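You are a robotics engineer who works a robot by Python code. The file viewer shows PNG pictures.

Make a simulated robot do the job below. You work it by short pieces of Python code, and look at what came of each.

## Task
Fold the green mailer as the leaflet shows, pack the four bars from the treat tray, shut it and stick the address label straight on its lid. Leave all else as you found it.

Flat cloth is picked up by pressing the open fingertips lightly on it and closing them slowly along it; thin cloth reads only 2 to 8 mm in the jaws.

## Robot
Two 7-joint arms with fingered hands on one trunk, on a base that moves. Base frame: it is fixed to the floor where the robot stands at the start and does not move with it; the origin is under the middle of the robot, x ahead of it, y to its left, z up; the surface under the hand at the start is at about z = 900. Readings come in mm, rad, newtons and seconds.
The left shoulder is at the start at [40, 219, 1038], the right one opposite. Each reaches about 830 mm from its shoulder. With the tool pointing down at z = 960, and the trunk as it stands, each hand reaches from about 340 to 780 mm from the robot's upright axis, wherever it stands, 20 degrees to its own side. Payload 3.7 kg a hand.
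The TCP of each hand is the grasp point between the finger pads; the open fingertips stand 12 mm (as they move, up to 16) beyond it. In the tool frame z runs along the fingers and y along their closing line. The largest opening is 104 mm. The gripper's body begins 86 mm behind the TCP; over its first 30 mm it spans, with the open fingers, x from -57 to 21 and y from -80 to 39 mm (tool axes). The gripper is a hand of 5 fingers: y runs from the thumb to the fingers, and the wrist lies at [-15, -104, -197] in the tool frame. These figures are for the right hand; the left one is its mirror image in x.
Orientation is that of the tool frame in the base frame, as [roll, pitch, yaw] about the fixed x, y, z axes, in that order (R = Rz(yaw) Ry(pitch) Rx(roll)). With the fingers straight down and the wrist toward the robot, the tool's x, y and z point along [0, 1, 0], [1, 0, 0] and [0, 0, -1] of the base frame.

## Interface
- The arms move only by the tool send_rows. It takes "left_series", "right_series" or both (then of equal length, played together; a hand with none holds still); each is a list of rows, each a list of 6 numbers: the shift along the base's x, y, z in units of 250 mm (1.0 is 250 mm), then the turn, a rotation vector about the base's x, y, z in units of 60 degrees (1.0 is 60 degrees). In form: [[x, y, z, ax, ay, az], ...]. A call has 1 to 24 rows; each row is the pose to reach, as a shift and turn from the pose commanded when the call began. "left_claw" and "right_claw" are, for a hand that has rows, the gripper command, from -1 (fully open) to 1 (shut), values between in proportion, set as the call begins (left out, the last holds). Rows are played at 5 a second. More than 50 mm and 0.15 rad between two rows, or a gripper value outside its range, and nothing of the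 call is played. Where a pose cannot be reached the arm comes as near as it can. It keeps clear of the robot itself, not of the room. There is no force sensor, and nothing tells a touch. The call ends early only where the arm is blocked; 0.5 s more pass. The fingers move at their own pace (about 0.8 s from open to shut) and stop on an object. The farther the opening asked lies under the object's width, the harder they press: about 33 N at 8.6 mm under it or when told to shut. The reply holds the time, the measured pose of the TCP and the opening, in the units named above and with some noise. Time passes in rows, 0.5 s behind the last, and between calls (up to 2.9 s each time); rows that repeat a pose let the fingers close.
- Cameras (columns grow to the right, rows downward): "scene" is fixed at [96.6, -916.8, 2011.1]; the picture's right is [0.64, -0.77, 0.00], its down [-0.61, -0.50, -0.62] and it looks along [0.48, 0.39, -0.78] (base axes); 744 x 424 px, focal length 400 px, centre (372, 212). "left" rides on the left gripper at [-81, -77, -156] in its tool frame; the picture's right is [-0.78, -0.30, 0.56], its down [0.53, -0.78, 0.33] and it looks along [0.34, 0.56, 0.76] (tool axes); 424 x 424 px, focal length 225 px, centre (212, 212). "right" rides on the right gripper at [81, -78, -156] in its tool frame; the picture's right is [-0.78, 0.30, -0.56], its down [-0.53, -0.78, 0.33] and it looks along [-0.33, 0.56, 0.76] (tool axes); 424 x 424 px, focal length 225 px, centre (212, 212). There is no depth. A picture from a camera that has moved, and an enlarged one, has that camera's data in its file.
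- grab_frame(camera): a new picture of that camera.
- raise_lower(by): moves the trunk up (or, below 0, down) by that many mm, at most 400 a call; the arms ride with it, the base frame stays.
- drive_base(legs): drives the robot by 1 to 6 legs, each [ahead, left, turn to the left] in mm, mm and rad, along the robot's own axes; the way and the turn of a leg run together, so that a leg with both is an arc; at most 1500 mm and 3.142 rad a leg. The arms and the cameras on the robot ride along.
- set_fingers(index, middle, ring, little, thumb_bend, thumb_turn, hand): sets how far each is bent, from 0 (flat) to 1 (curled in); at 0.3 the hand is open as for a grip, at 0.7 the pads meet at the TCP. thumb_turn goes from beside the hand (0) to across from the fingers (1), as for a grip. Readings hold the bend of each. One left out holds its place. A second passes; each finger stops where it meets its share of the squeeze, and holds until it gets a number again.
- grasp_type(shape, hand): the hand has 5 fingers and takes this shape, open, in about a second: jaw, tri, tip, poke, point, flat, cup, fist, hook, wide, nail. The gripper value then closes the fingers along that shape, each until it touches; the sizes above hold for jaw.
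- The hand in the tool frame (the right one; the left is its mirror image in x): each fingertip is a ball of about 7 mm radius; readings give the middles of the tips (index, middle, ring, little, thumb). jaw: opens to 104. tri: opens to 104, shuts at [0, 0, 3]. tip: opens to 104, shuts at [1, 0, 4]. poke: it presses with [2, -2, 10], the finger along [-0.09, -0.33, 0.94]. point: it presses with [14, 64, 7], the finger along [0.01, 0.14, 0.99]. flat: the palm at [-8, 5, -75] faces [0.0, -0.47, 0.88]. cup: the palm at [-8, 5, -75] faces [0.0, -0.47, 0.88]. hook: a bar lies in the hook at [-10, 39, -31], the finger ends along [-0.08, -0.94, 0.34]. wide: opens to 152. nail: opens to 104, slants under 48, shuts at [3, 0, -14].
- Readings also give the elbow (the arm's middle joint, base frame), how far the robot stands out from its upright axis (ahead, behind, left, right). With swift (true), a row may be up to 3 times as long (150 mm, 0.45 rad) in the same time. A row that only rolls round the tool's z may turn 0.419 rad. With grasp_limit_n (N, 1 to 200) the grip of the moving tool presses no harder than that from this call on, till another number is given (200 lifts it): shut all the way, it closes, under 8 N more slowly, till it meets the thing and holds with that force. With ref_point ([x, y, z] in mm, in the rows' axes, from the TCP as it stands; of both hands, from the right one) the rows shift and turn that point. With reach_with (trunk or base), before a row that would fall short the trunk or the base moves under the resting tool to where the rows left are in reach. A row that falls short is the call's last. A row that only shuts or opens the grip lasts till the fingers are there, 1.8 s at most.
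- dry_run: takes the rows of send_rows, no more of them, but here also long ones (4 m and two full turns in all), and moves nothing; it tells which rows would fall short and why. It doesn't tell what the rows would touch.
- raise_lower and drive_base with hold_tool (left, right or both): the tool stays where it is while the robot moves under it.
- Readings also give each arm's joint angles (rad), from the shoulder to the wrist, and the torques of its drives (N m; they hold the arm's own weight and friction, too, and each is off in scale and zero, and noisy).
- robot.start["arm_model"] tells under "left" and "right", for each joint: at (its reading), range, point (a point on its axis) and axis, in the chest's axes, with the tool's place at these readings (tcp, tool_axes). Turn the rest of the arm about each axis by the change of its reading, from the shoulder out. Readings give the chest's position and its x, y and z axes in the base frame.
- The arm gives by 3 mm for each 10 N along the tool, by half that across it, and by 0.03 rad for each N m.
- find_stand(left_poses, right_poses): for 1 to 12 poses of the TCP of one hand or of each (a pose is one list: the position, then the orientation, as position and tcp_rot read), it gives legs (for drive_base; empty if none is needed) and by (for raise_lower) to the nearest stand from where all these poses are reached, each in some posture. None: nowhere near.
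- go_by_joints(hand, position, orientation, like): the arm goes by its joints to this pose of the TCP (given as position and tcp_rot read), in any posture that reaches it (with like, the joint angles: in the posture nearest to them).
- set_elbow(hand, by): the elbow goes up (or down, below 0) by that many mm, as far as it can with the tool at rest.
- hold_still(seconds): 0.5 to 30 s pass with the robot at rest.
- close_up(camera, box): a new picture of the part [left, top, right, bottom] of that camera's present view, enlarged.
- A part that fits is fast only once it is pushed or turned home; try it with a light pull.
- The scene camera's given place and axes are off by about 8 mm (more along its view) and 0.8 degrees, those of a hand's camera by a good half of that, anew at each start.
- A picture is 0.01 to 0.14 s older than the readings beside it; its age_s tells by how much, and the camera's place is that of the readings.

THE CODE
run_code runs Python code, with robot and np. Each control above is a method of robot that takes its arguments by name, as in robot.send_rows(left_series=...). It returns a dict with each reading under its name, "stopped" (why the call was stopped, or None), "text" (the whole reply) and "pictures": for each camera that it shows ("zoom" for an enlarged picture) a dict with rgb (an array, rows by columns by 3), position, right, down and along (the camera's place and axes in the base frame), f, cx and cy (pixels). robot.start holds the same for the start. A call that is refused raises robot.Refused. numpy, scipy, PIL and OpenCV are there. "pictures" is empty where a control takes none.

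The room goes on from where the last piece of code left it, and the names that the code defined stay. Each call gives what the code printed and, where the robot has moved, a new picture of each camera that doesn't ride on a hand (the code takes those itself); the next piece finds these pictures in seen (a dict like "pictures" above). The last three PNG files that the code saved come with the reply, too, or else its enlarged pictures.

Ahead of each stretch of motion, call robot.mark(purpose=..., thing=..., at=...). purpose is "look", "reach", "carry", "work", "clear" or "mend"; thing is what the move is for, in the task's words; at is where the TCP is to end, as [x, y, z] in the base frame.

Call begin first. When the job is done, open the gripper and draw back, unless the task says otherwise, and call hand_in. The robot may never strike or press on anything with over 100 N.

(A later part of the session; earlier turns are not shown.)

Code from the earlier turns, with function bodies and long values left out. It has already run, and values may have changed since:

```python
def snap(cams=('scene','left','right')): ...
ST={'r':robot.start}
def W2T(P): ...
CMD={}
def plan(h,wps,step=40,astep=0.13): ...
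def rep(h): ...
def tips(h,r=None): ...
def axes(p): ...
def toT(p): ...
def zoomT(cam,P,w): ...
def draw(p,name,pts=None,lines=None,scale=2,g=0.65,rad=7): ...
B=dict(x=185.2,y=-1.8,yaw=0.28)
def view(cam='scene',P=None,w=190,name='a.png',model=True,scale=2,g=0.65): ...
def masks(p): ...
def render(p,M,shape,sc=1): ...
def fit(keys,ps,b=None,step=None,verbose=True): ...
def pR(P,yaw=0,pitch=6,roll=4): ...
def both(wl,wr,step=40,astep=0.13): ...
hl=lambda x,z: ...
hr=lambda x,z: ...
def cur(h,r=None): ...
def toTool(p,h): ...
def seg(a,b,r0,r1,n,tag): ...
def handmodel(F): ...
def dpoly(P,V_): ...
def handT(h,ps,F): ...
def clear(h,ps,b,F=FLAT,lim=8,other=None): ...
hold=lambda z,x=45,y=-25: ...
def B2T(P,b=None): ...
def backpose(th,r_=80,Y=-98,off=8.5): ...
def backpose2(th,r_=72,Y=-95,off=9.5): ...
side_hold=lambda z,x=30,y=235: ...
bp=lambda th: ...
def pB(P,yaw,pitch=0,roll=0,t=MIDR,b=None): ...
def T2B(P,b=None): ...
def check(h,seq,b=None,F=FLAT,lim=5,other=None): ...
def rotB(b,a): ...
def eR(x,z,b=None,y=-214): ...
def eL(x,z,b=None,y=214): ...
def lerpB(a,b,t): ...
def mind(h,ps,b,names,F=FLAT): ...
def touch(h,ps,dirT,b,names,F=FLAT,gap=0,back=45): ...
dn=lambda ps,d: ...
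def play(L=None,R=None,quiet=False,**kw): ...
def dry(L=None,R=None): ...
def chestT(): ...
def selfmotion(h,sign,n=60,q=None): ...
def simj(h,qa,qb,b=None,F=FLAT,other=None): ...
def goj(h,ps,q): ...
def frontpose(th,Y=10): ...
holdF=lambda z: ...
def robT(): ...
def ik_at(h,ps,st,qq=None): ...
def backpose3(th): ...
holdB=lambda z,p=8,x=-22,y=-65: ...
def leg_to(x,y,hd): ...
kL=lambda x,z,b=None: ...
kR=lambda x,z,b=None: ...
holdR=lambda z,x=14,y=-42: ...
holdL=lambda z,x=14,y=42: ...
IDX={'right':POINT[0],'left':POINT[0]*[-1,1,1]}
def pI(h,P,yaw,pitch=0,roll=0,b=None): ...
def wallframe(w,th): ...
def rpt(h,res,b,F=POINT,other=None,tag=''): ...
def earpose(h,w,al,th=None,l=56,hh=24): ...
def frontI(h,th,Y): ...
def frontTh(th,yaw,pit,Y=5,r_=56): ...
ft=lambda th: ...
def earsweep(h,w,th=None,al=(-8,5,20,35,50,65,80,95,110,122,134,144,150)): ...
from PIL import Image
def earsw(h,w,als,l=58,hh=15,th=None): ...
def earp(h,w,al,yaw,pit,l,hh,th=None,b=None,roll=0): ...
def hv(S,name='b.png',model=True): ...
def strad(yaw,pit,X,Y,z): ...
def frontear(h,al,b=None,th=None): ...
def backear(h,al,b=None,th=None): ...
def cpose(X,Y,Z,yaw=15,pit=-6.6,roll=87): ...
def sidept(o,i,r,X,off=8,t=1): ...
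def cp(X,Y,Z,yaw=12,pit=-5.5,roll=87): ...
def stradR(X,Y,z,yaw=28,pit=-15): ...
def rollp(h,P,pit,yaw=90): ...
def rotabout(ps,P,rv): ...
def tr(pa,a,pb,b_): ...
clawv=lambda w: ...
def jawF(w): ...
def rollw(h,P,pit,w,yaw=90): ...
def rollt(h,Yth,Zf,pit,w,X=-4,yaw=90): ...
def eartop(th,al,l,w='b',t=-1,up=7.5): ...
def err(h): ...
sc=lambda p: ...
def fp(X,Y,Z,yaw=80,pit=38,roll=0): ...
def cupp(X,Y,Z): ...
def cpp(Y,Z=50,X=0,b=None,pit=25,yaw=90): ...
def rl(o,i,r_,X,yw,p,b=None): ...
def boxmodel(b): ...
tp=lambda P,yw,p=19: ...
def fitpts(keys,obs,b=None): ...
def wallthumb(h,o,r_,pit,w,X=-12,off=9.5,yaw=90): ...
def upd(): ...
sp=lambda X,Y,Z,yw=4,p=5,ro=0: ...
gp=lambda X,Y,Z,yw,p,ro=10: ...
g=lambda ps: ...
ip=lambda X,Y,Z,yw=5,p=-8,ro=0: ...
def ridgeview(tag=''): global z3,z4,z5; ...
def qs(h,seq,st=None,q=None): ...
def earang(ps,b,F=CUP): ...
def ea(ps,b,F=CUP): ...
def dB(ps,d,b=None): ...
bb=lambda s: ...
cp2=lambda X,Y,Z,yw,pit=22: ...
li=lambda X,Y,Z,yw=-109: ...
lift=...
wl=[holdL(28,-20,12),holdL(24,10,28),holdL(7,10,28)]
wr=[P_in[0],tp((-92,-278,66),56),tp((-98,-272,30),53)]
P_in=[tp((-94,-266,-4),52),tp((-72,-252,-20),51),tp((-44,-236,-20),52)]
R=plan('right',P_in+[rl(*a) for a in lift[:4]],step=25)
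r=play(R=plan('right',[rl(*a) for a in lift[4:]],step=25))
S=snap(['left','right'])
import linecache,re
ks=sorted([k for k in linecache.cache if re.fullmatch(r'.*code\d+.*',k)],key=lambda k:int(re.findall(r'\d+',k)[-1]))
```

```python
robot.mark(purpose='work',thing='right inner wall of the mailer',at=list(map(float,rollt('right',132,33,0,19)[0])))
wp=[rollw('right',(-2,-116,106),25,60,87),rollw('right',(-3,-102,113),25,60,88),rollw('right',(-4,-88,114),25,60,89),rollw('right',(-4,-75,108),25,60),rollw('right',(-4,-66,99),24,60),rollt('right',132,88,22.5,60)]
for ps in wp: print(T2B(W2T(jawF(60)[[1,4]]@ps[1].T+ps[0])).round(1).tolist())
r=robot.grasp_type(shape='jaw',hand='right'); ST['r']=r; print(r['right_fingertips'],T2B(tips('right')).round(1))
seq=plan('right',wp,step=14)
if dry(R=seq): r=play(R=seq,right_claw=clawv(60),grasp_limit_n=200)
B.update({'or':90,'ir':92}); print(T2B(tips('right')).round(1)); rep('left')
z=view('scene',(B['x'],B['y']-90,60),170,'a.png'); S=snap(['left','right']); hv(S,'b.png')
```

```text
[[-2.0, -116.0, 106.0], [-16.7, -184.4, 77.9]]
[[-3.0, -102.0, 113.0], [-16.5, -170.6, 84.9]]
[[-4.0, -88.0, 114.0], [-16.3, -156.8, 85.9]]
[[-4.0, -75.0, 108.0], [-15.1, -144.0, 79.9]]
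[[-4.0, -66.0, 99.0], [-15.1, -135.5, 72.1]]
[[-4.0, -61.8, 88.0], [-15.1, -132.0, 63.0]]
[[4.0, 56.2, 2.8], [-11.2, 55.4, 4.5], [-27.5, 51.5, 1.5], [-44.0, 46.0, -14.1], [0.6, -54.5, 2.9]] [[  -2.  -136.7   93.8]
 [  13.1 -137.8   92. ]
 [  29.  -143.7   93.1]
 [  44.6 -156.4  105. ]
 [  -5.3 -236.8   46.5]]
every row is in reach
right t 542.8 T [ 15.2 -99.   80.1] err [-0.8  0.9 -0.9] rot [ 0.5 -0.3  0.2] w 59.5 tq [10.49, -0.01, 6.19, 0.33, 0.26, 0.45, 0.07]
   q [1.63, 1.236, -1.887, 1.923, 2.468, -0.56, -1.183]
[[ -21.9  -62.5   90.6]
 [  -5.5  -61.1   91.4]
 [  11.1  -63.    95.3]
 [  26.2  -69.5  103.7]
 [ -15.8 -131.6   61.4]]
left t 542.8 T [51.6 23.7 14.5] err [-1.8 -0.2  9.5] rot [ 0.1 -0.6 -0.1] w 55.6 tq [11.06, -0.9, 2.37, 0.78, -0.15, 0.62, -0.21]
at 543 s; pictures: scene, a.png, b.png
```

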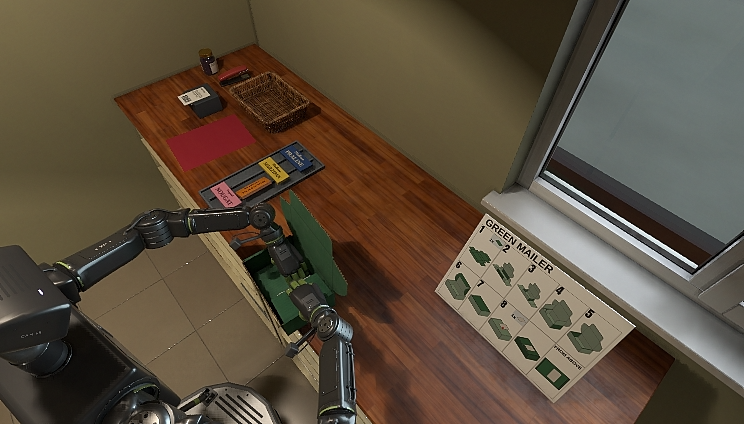

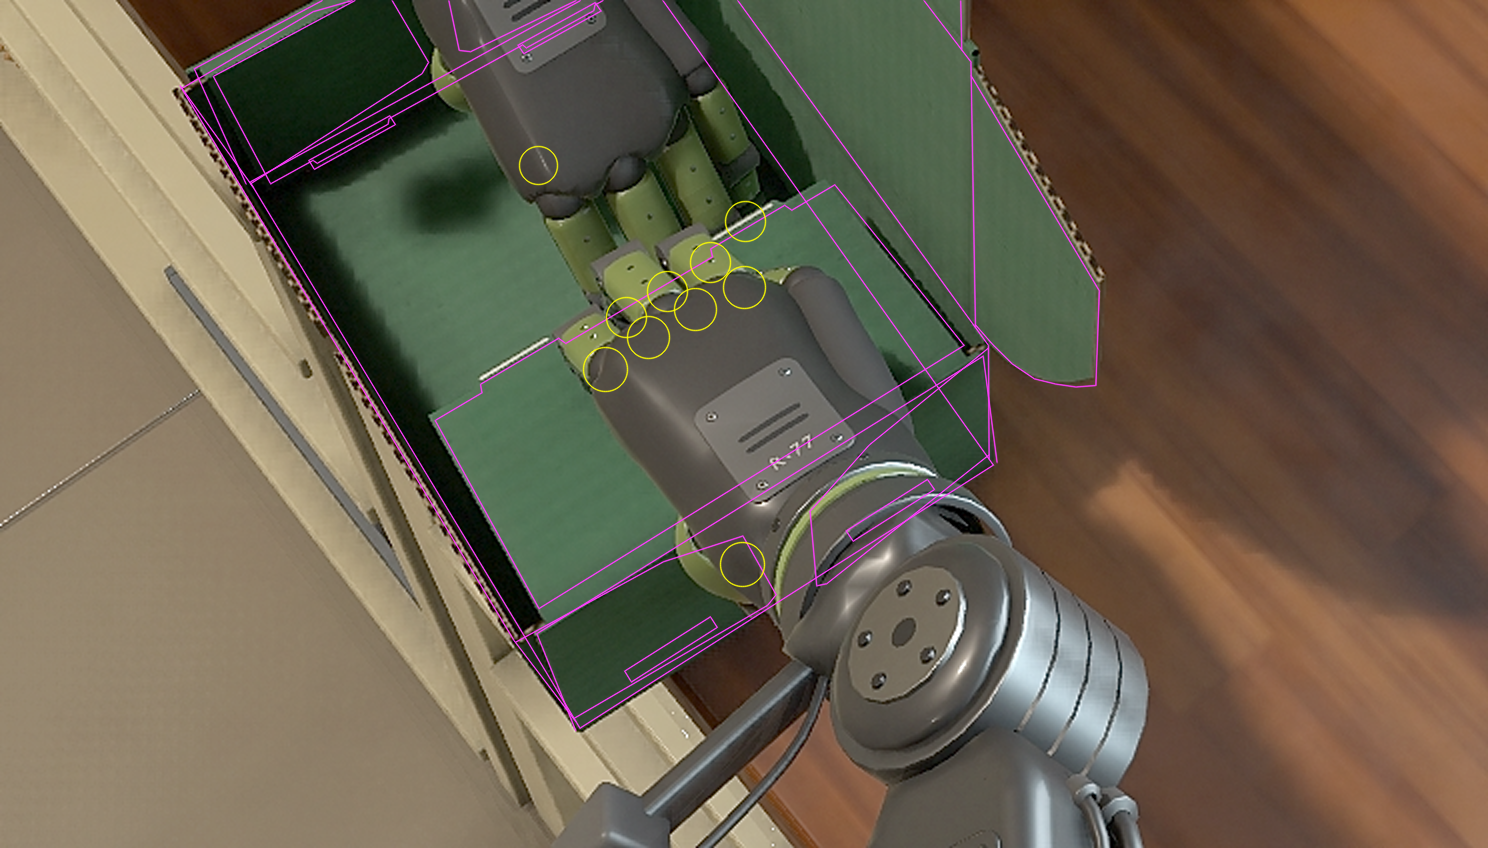

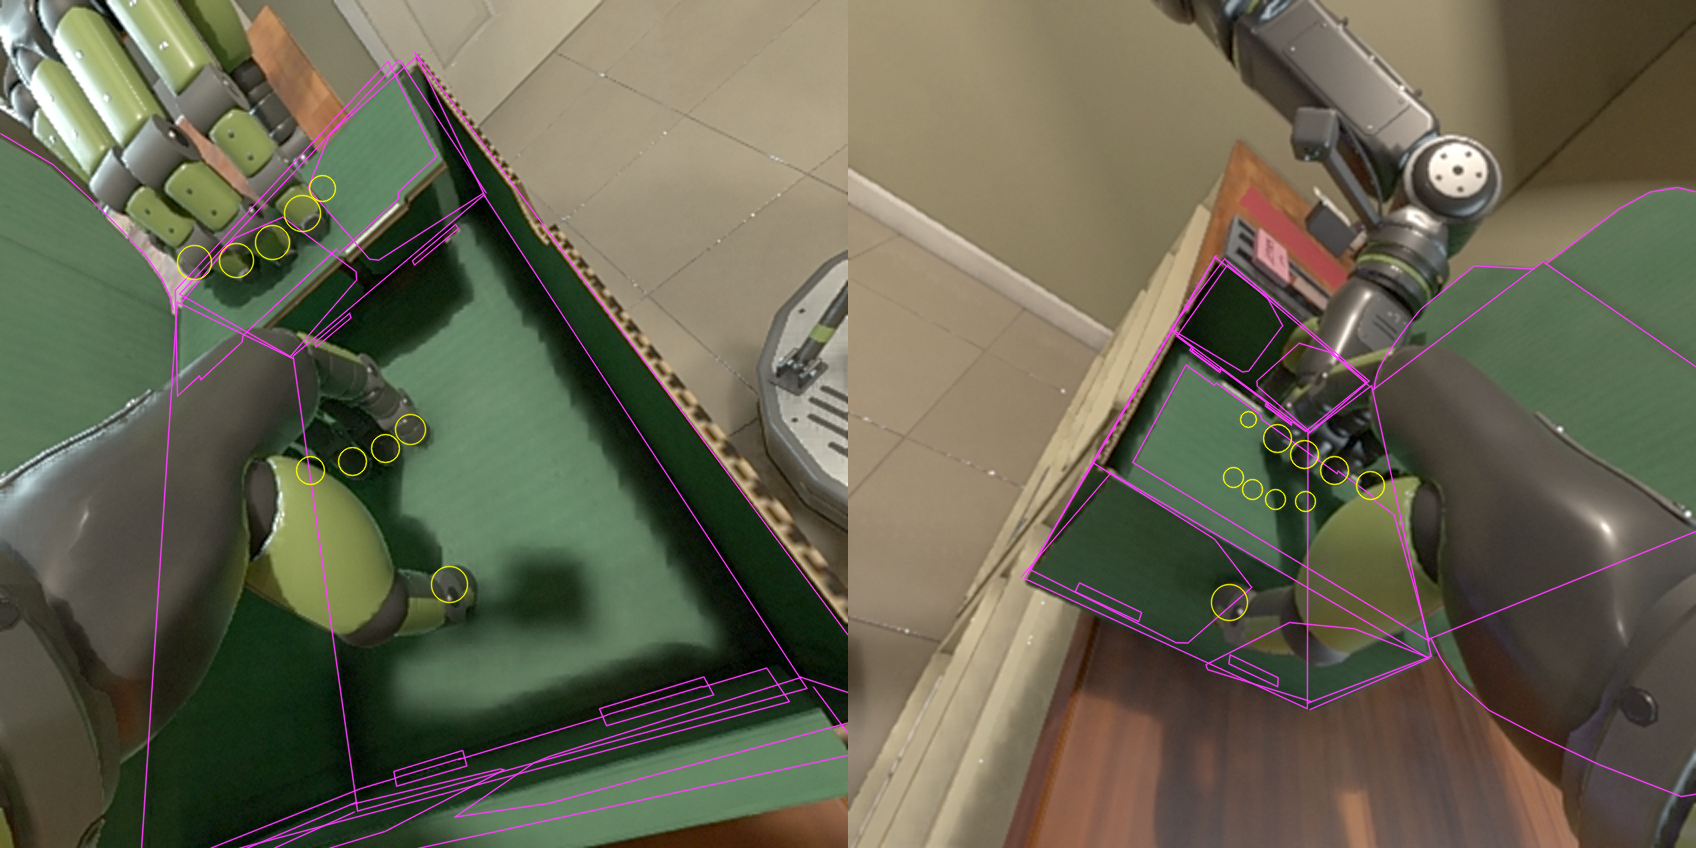

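```python
ok=True
for wp,cl in (([rollt('right',132,79,20.5,60),rollt('right',131.5,70,18.5,60),rollt('right',131.5,62,16.5,60)],None),([rollt('right',131.5,55,14,52),rollt('right',131.5,47,11,48)],48)):
    kw={} if cl is None else dict(right_claw=clawv(cl),grasp_limit_n=15)
    r=play(R=plan('right',wp,step=9),**kw)
    if err('right')[2]>3 or not ST['ok']: ok=False; break
print(ok,T2B(tips('right')).round(1),r['right_bend'])
B.update(ir=130)
z=view('scene',(B['x'],B['y']-90,60),170,'a.png'); S=snap(['left','right']); hv(S,'b.png')
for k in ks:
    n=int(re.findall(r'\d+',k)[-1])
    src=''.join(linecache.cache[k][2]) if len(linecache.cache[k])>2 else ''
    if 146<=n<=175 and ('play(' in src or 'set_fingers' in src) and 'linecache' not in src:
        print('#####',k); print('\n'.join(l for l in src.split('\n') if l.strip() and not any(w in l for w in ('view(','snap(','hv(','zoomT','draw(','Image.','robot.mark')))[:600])
```

```text
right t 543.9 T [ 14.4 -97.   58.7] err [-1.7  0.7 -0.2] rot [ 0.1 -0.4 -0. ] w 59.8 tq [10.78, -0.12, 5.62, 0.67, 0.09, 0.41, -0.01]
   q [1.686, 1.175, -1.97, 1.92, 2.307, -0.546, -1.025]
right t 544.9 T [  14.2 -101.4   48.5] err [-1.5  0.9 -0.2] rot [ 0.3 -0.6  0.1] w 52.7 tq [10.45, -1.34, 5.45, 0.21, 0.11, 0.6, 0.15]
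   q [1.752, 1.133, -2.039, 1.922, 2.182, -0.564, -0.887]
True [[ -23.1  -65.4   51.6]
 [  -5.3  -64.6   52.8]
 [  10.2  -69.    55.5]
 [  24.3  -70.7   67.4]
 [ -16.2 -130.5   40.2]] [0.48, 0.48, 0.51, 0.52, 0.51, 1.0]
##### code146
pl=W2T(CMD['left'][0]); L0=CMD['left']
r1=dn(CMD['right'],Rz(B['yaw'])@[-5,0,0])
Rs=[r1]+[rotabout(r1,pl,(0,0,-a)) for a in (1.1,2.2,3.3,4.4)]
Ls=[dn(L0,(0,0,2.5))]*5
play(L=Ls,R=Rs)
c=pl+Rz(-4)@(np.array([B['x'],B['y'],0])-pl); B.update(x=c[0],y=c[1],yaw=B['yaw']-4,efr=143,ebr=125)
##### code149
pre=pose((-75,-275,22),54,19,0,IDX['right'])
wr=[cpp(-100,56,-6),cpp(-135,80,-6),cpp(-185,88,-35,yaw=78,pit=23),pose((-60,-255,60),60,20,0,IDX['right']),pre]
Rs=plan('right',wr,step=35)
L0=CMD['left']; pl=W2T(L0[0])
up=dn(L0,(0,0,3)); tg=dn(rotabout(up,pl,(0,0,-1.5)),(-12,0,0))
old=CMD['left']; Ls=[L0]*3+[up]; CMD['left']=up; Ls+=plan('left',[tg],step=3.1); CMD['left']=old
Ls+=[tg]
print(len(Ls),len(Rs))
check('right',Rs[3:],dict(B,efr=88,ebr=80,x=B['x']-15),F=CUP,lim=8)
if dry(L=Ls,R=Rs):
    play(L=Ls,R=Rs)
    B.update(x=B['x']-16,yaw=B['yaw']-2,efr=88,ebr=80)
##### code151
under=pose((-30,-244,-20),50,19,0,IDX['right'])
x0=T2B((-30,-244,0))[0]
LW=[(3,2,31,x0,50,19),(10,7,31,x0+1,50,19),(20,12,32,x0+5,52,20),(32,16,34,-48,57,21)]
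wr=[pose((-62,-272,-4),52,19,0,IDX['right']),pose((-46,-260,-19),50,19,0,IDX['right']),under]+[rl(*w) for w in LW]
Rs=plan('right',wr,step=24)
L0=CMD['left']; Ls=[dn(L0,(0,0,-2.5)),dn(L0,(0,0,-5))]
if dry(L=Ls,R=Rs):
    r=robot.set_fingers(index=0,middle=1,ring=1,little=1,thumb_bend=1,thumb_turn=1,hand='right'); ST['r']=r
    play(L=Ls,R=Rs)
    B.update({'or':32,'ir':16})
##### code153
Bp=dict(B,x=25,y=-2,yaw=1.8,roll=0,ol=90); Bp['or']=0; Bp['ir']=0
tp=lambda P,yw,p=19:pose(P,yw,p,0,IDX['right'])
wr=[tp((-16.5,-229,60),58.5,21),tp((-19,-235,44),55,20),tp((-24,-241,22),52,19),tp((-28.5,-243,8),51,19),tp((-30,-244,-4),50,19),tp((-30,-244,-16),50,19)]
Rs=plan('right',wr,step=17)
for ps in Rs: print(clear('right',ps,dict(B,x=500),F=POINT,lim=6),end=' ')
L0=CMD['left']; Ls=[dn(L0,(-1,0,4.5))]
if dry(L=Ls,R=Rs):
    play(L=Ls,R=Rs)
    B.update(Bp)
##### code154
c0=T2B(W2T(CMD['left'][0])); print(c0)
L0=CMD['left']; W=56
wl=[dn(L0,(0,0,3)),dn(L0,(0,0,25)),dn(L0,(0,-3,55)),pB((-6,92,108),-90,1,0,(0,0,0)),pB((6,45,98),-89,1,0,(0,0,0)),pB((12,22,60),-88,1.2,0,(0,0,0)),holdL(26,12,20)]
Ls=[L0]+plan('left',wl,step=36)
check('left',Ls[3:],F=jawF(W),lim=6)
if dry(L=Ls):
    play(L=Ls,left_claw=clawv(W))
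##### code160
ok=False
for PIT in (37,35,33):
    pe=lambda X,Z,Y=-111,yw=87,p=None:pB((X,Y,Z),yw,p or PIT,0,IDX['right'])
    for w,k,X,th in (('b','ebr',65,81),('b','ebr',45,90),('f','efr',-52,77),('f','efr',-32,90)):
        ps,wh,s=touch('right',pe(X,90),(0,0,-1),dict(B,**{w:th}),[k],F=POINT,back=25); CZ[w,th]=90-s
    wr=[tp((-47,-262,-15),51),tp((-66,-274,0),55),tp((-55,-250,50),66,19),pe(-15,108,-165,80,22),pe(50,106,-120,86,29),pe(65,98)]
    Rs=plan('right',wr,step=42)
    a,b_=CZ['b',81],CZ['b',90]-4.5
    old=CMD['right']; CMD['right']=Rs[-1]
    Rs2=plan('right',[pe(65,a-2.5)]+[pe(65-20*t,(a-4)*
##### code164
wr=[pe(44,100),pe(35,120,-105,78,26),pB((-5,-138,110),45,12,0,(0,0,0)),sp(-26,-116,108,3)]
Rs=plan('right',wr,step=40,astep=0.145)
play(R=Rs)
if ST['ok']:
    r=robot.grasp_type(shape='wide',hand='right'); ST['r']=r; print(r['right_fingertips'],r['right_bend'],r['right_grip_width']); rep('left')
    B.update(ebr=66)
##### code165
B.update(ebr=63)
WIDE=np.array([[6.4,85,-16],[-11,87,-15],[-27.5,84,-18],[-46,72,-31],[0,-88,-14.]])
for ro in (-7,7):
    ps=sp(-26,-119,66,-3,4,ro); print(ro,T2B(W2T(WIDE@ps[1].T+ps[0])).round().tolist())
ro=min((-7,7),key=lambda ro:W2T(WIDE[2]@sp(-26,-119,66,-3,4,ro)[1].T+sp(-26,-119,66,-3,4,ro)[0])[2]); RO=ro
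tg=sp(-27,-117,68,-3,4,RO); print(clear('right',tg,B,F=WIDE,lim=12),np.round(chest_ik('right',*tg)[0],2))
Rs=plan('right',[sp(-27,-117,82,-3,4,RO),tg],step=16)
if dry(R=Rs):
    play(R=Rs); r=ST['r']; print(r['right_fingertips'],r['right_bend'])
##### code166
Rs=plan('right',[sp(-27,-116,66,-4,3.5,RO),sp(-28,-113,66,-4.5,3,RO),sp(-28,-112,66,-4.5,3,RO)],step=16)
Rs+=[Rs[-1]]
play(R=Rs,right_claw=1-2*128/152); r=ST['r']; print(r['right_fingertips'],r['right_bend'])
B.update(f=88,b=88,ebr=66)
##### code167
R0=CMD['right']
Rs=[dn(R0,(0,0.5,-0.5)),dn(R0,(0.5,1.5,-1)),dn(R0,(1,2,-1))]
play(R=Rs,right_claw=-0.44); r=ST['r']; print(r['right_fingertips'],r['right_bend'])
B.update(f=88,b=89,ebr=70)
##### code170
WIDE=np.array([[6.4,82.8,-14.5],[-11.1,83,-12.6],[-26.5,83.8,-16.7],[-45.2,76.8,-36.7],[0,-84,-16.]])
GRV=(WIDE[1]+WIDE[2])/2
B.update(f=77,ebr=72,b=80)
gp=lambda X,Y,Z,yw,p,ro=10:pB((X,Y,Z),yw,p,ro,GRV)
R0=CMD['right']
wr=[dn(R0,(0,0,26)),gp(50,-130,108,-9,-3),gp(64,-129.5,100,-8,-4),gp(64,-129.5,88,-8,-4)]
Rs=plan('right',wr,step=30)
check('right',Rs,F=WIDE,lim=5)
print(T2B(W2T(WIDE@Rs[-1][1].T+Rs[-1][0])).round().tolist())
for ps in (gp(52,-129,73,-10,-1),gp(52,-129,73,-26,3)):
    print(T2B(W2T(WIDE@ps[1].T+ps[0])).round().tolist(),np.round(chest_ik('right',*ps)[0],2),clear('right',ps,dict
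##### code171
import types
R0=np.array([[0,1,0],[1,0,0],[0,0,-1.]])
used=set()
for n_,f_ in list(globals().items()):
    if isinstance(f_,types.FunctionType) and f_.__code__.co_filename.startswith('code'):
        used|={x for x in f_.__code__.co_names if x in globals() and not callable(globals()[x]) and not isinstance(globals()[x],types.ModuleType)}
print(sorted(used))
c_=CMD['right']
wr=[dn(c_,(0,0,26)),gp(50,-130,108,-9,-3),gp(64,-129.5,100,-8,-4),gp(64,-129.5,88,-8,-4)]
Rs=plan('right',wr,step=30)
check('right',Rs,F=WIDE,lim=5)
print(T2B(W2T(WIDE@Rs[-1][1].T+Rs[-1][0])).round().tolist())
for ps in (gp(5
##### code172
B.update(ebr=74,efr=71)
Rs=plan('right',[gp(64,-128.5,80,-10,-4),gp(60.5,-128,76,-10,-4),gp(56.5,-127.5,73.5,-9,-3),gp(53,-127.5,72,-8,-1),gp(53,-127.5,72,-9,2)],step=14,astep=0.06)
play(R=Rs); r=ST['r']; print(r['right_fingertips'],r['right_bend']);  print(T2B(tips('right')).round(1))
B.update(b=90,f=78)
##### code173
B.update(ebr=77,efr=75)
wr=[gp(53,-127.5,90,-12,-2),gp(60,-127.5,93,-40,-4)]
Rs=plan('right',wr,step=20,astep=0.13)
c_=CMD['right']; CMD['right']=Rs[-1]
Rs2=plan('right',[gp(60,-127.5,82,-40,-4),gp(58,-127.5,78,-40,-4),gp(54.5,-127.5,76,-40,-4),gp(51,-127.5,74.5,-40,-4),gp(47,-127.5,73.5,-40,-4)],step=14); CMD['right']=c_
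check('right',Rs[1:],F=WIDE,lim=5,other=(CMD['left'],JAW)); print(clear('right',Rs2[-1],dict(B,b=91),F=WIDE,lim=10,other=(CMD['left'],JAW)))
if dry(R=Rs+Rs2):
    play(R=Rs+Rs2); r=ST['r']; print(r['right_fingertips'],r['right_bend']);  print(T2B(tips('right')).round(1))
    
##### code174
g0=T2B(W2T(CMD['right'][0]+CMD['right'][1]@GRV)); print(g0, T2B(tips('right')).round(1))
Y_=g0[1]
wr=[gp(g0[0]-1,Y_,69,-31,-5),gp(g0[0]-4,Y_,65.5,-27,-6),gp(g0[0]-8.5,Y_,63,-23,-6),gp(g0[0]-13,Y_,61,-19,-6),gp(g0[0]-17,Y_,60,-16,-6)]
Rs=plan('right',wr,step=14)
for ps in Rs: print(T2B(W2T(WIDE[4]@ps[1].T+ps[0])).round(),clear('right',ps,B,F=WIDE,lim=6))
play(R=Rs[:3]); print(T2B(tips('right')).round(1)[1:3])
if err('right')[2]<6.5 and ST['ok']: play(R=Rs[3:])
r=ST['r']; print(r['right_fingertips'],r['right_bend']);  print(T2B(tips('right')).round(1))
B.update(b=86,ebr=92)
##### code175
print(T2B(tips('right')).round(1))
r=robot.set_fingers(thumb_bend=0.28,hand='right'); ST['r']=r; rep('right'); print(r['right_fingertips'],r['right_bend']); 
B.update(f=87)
at 545 s; pictures: scene, a.png, b.png
```

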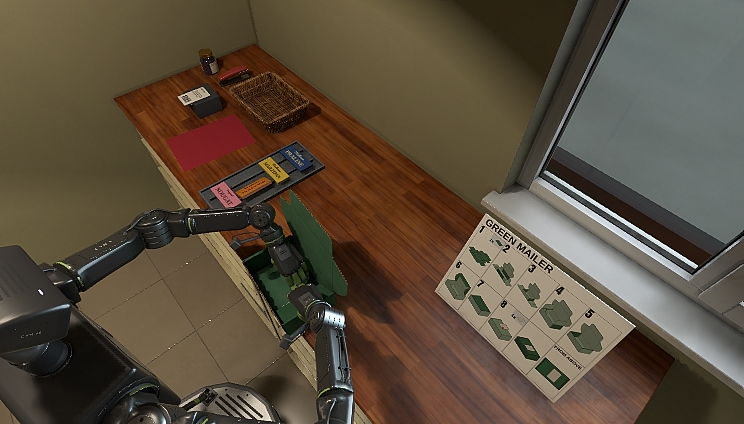

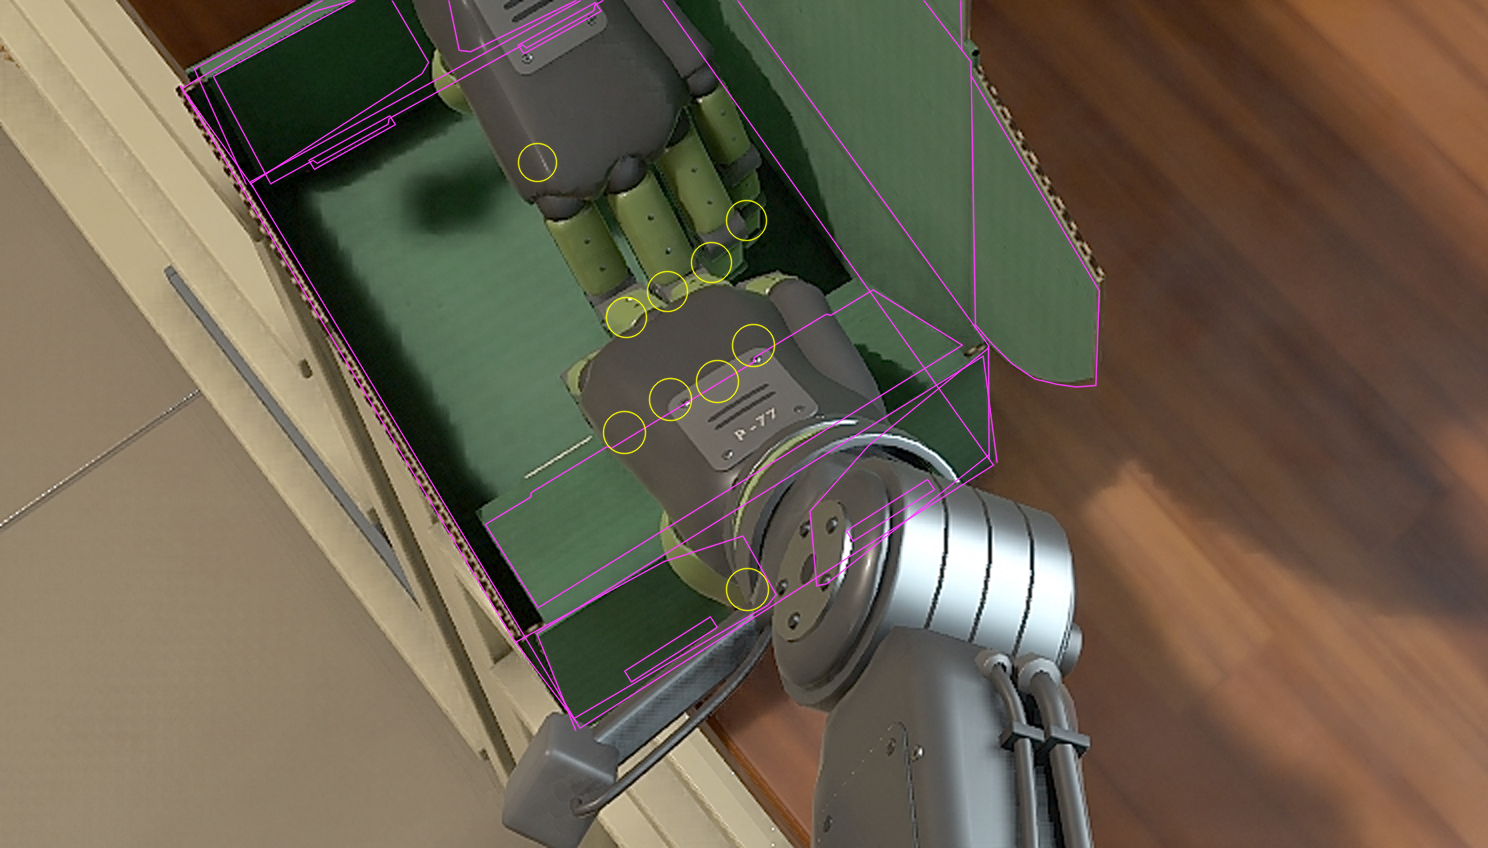

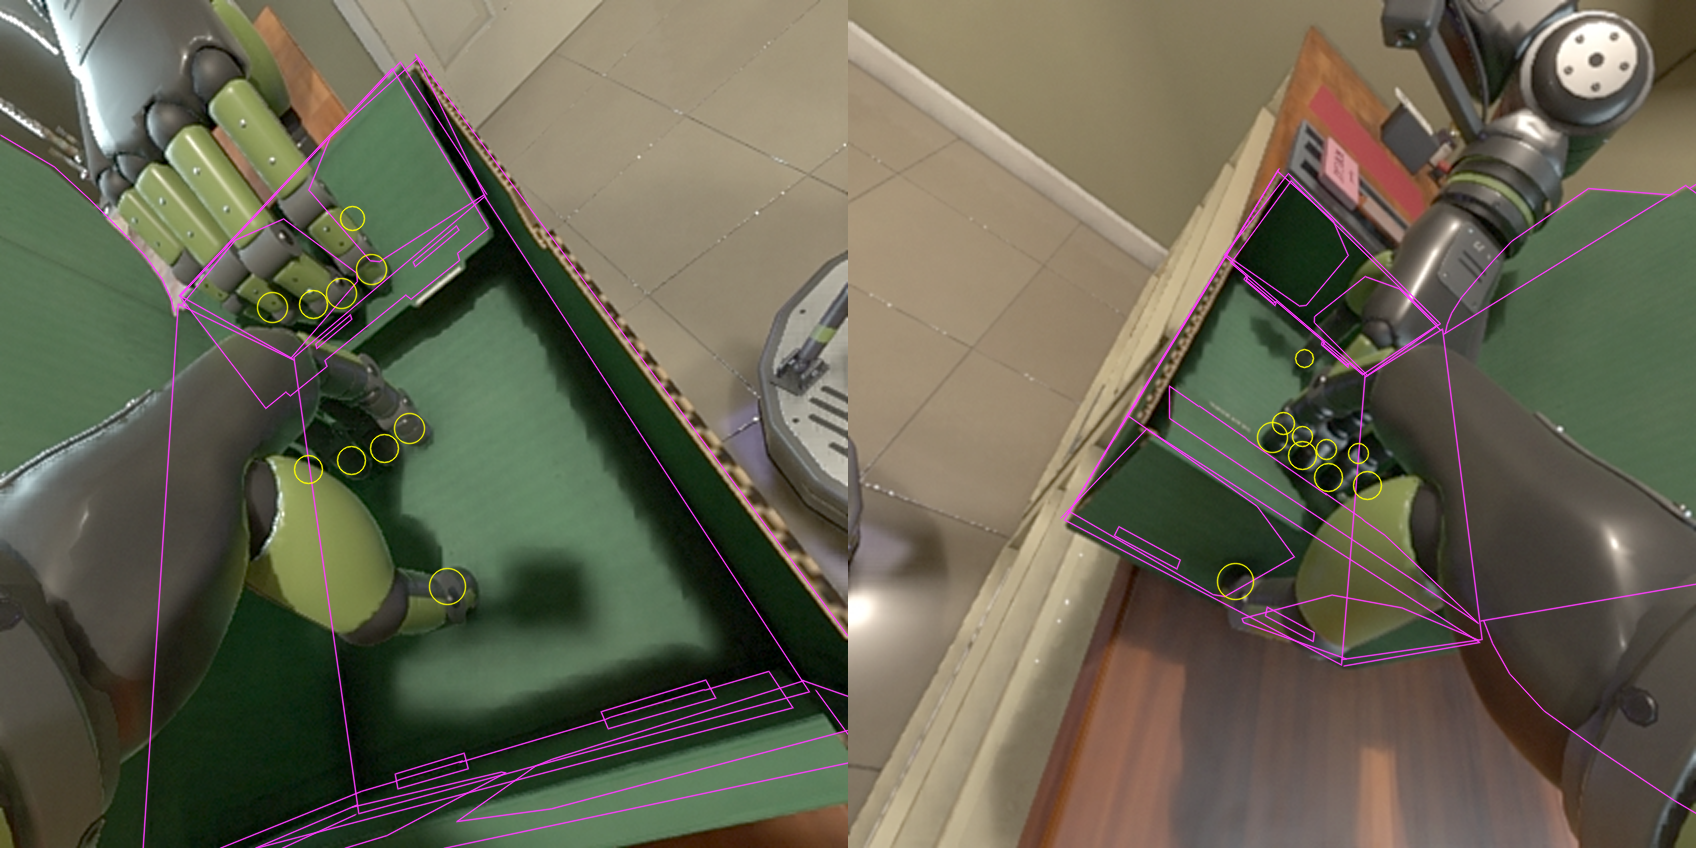

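```python
for wp,cl in (([rollt('right',131,40,8,42),rollt('right',131,34,5,34)],33),([rollt('right',131,29,2,25),rollt('right',131,25,0,19),rollt('right',131,25,0,19)],19)):
    r=play(R=plan('right',wp,step=8),right_claw=clawv(cl),grasp_limit_n=33); print(T2B(tips('right')).round(1)[[0,1,4]],r['right_bend'])
    if err('right')[2]>3 or not ST['ok']: print('HALT'); break
B.update(ir=172)
z4=zoomT('left',B2T((-45,-112,25)),130); z5=zoomT('right',B2T((-70,-118,80)),90)
Image.fromarray(np.hstack([draw(z4,None,g=0.4),draw(z5,None,g=0.45)])).save('c.png')
z=view('scene',(B['x'],B['y']-90,60),170,'a.png'); S=snap(['left','right']); hv(S,'b.png')
```

```text
right t 546.0 T [  13.1 -106.    39.4] err [-2.1  1.7  0.3] rot [ 0.1 -0.4  0.2] w 40.9 tq [10.35, -1.67, 5.78, -0.27, 0.08, 0.49, -0.01]
   q [1.812, 1.08, -2.103, 1.918, 2.068, -0.6, -0.749]
[[ -23.8  -76.    38.5]
 [  -5.8  -75.9   37.6]
 [ -16.8 -129.8   34.3]] [0.53, 0.52, 0.53, 0.56, 0.56, 1.0]
right t 547.5 T [  14.8 -115.4   33.6] err [ 0.3 -0.8  2.4] rot [ 0.2 -0.5  0.1] w 27.6 tq [9.44, -2.56, 5.48, 0.0, 0.1, 0.86, -0.03]
   q [1.852, 1.044, -2.147, 1.916, 1.99, -0.641, -0.654]
[[ -21.1  -94.4   30.5]
 [  -3.3  -93.6   30.9]
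 [ -14.7 -129.2   31.9]] [0.61, 0.61, 0.58, 0.62, 0.61, 1.0]
at 547 s; pictures: scene, c.png, a.png, b.png
```

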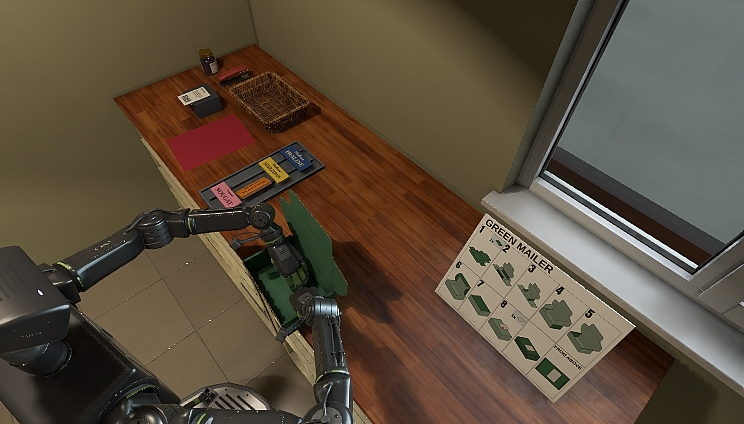

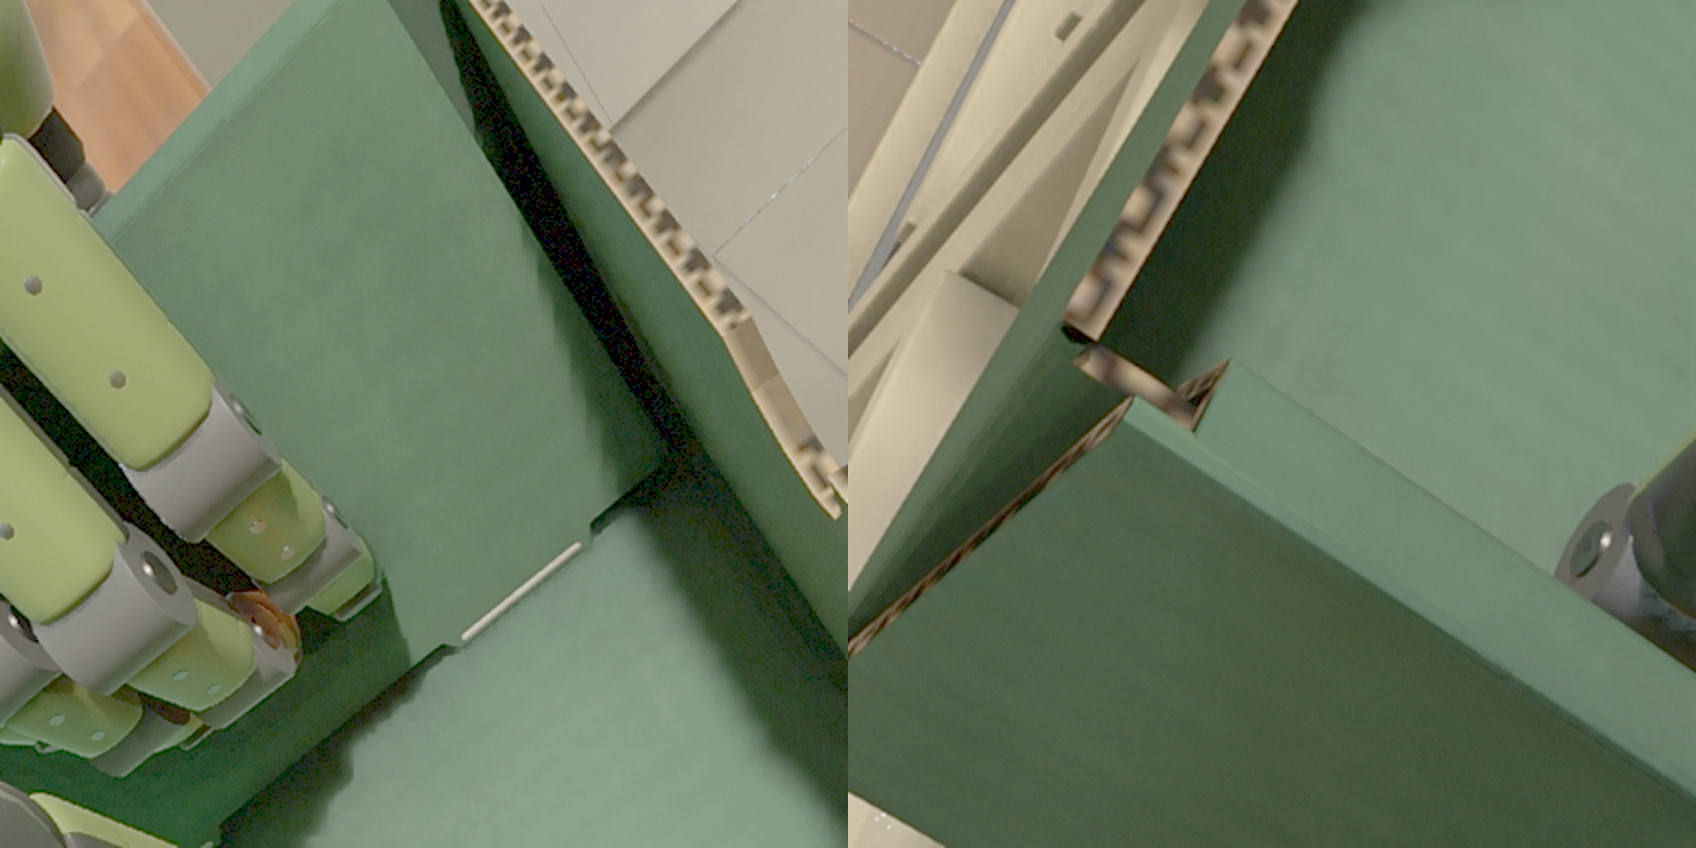

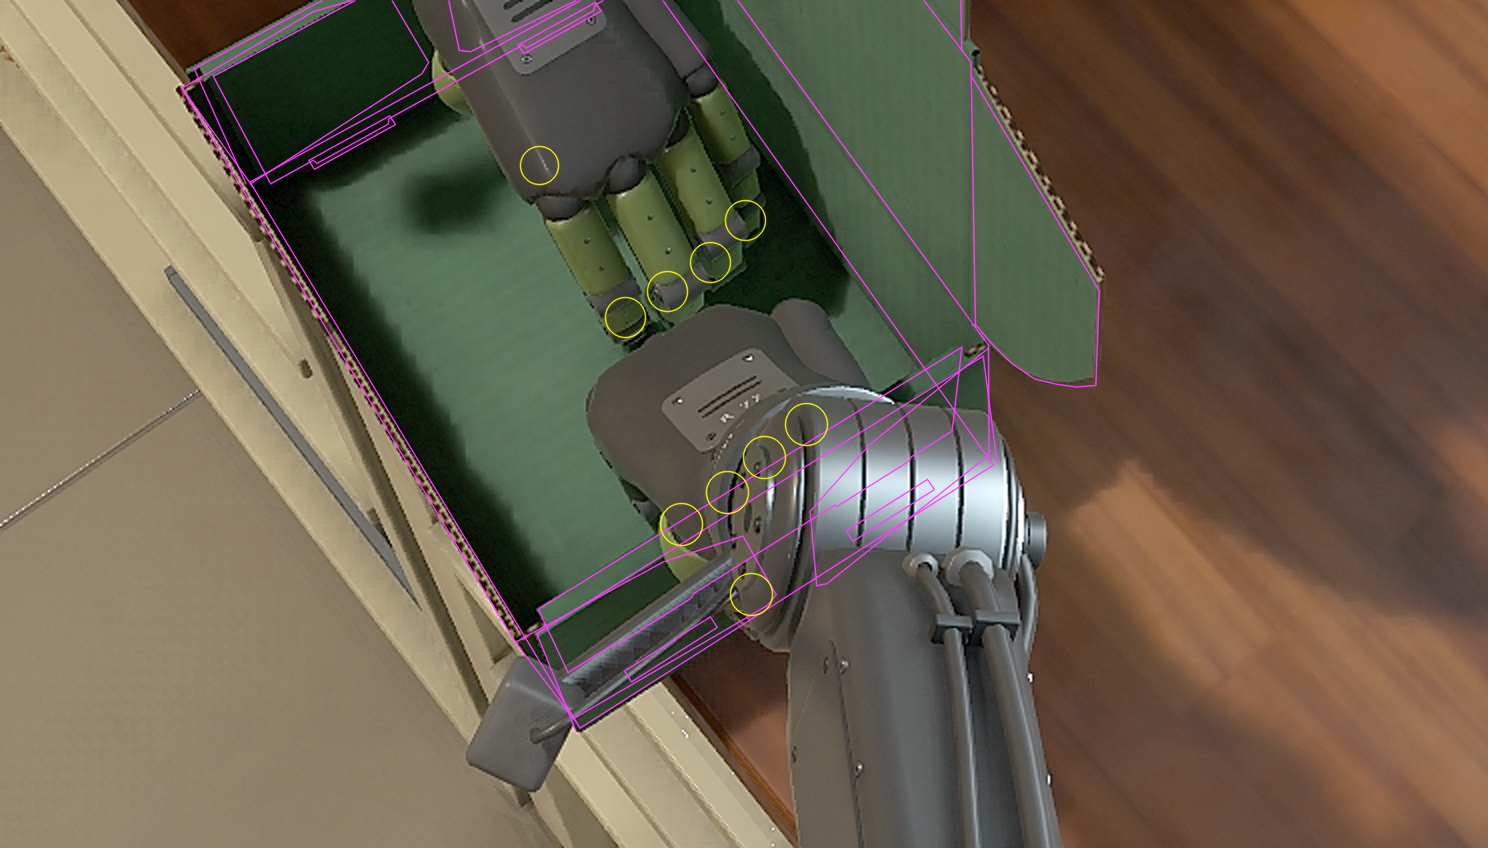

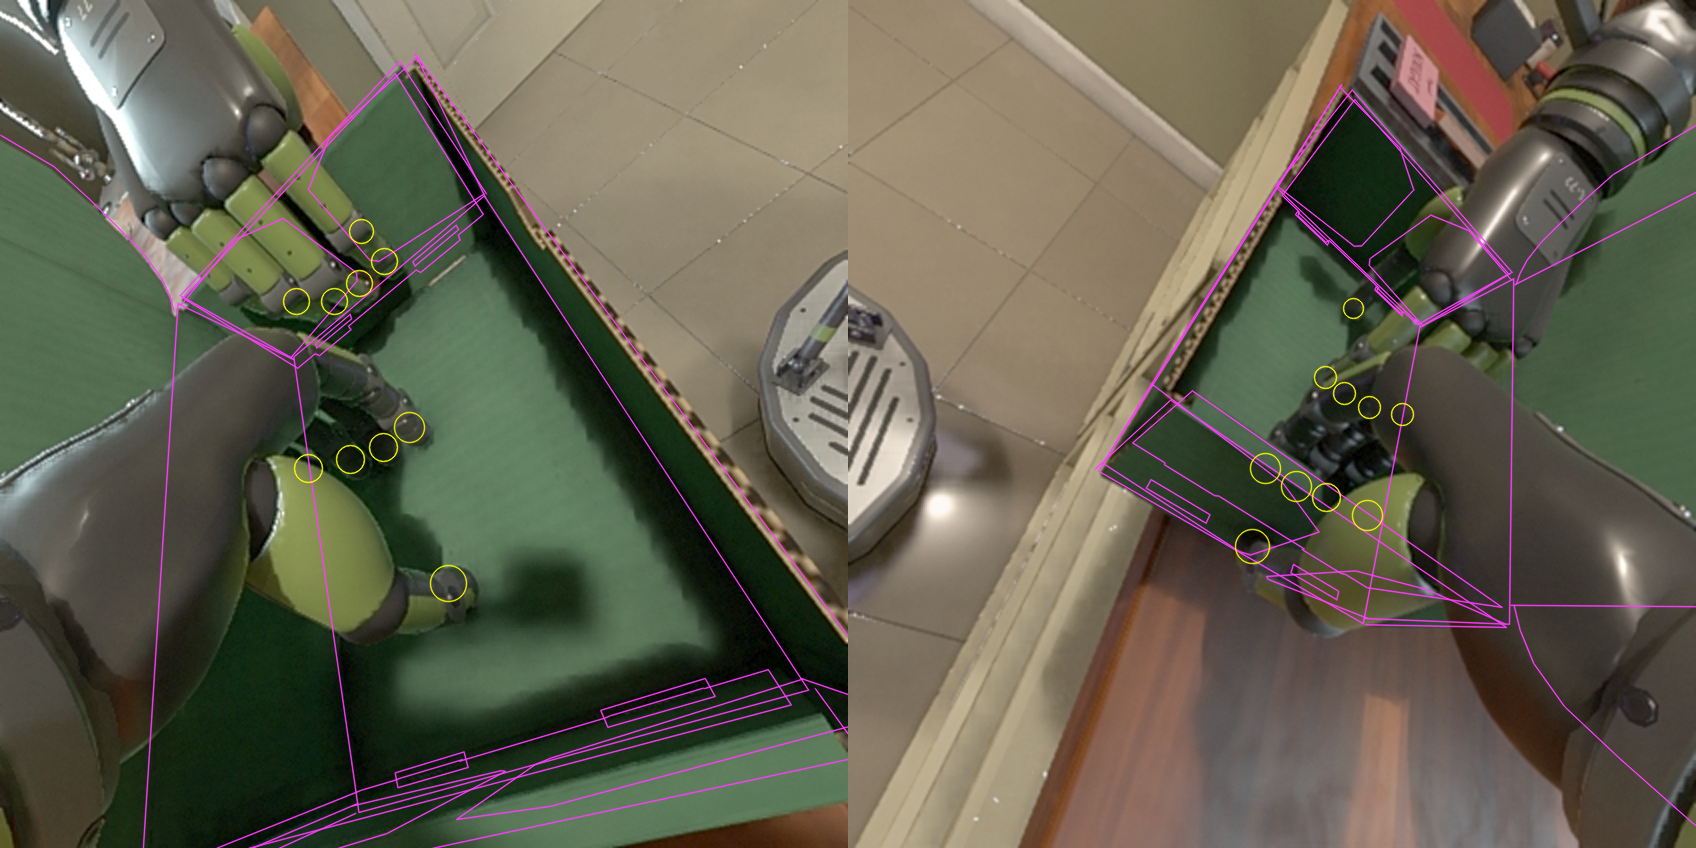

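```python
c0=T2B(W2T(CMD['right'][0])); print(c0,T2B(cur('right')[0]))
tg=pB((c0[0],-118.5,c0[2]+4),90,0,0,(0,0,0))
r=play(R=[tg]*4,right_claw=1,grasp_limit_n=33)
print(T2B(tips('right')).round(1),r['right_bend'])
def rview():
    global z4,z5
    z4=zoomT('left',B2T((-45,-114,12)),90); z5=zoomT('right',B2T((-70,-118,80)),90)
    Image.fromarray(np.hstack([draw(z4,None,g=0.33),draw(z5,None,g=0.45)])).save('c.png')
rview(); B.update(ir=180); S=snap(['left','right']); hv(S,'b.png')
```

```text
[ -15.   -113.68   31.18] [ -14.59 -114.4    33.6 ]
right t 548.8 T [  13.5 -120.5   33.1] err [-0.5 -1.1 -2.1] rot [ 0.1 -0.4  0. ] w 15.9 tq [13.08, -2.93, 8.24, 0.77, 0.58, 1.25, 0.12]
   q [1.855, 1.059, -2.161, 1.923, 1.991, -0.639, -0.668]
[[ -21.1 -108.3   31.6]
 [  -4.4 -107.7   31.1]
 [  11.  -105.1   33.7]
 [  27.  -105.5   45.1]
 [ -15.3 -127.    32.9]] [0.69, 0.68, 0.65, 0.66, 0.66, 1.0]
at 549 s; pictures: scene, c.png, b.png
```

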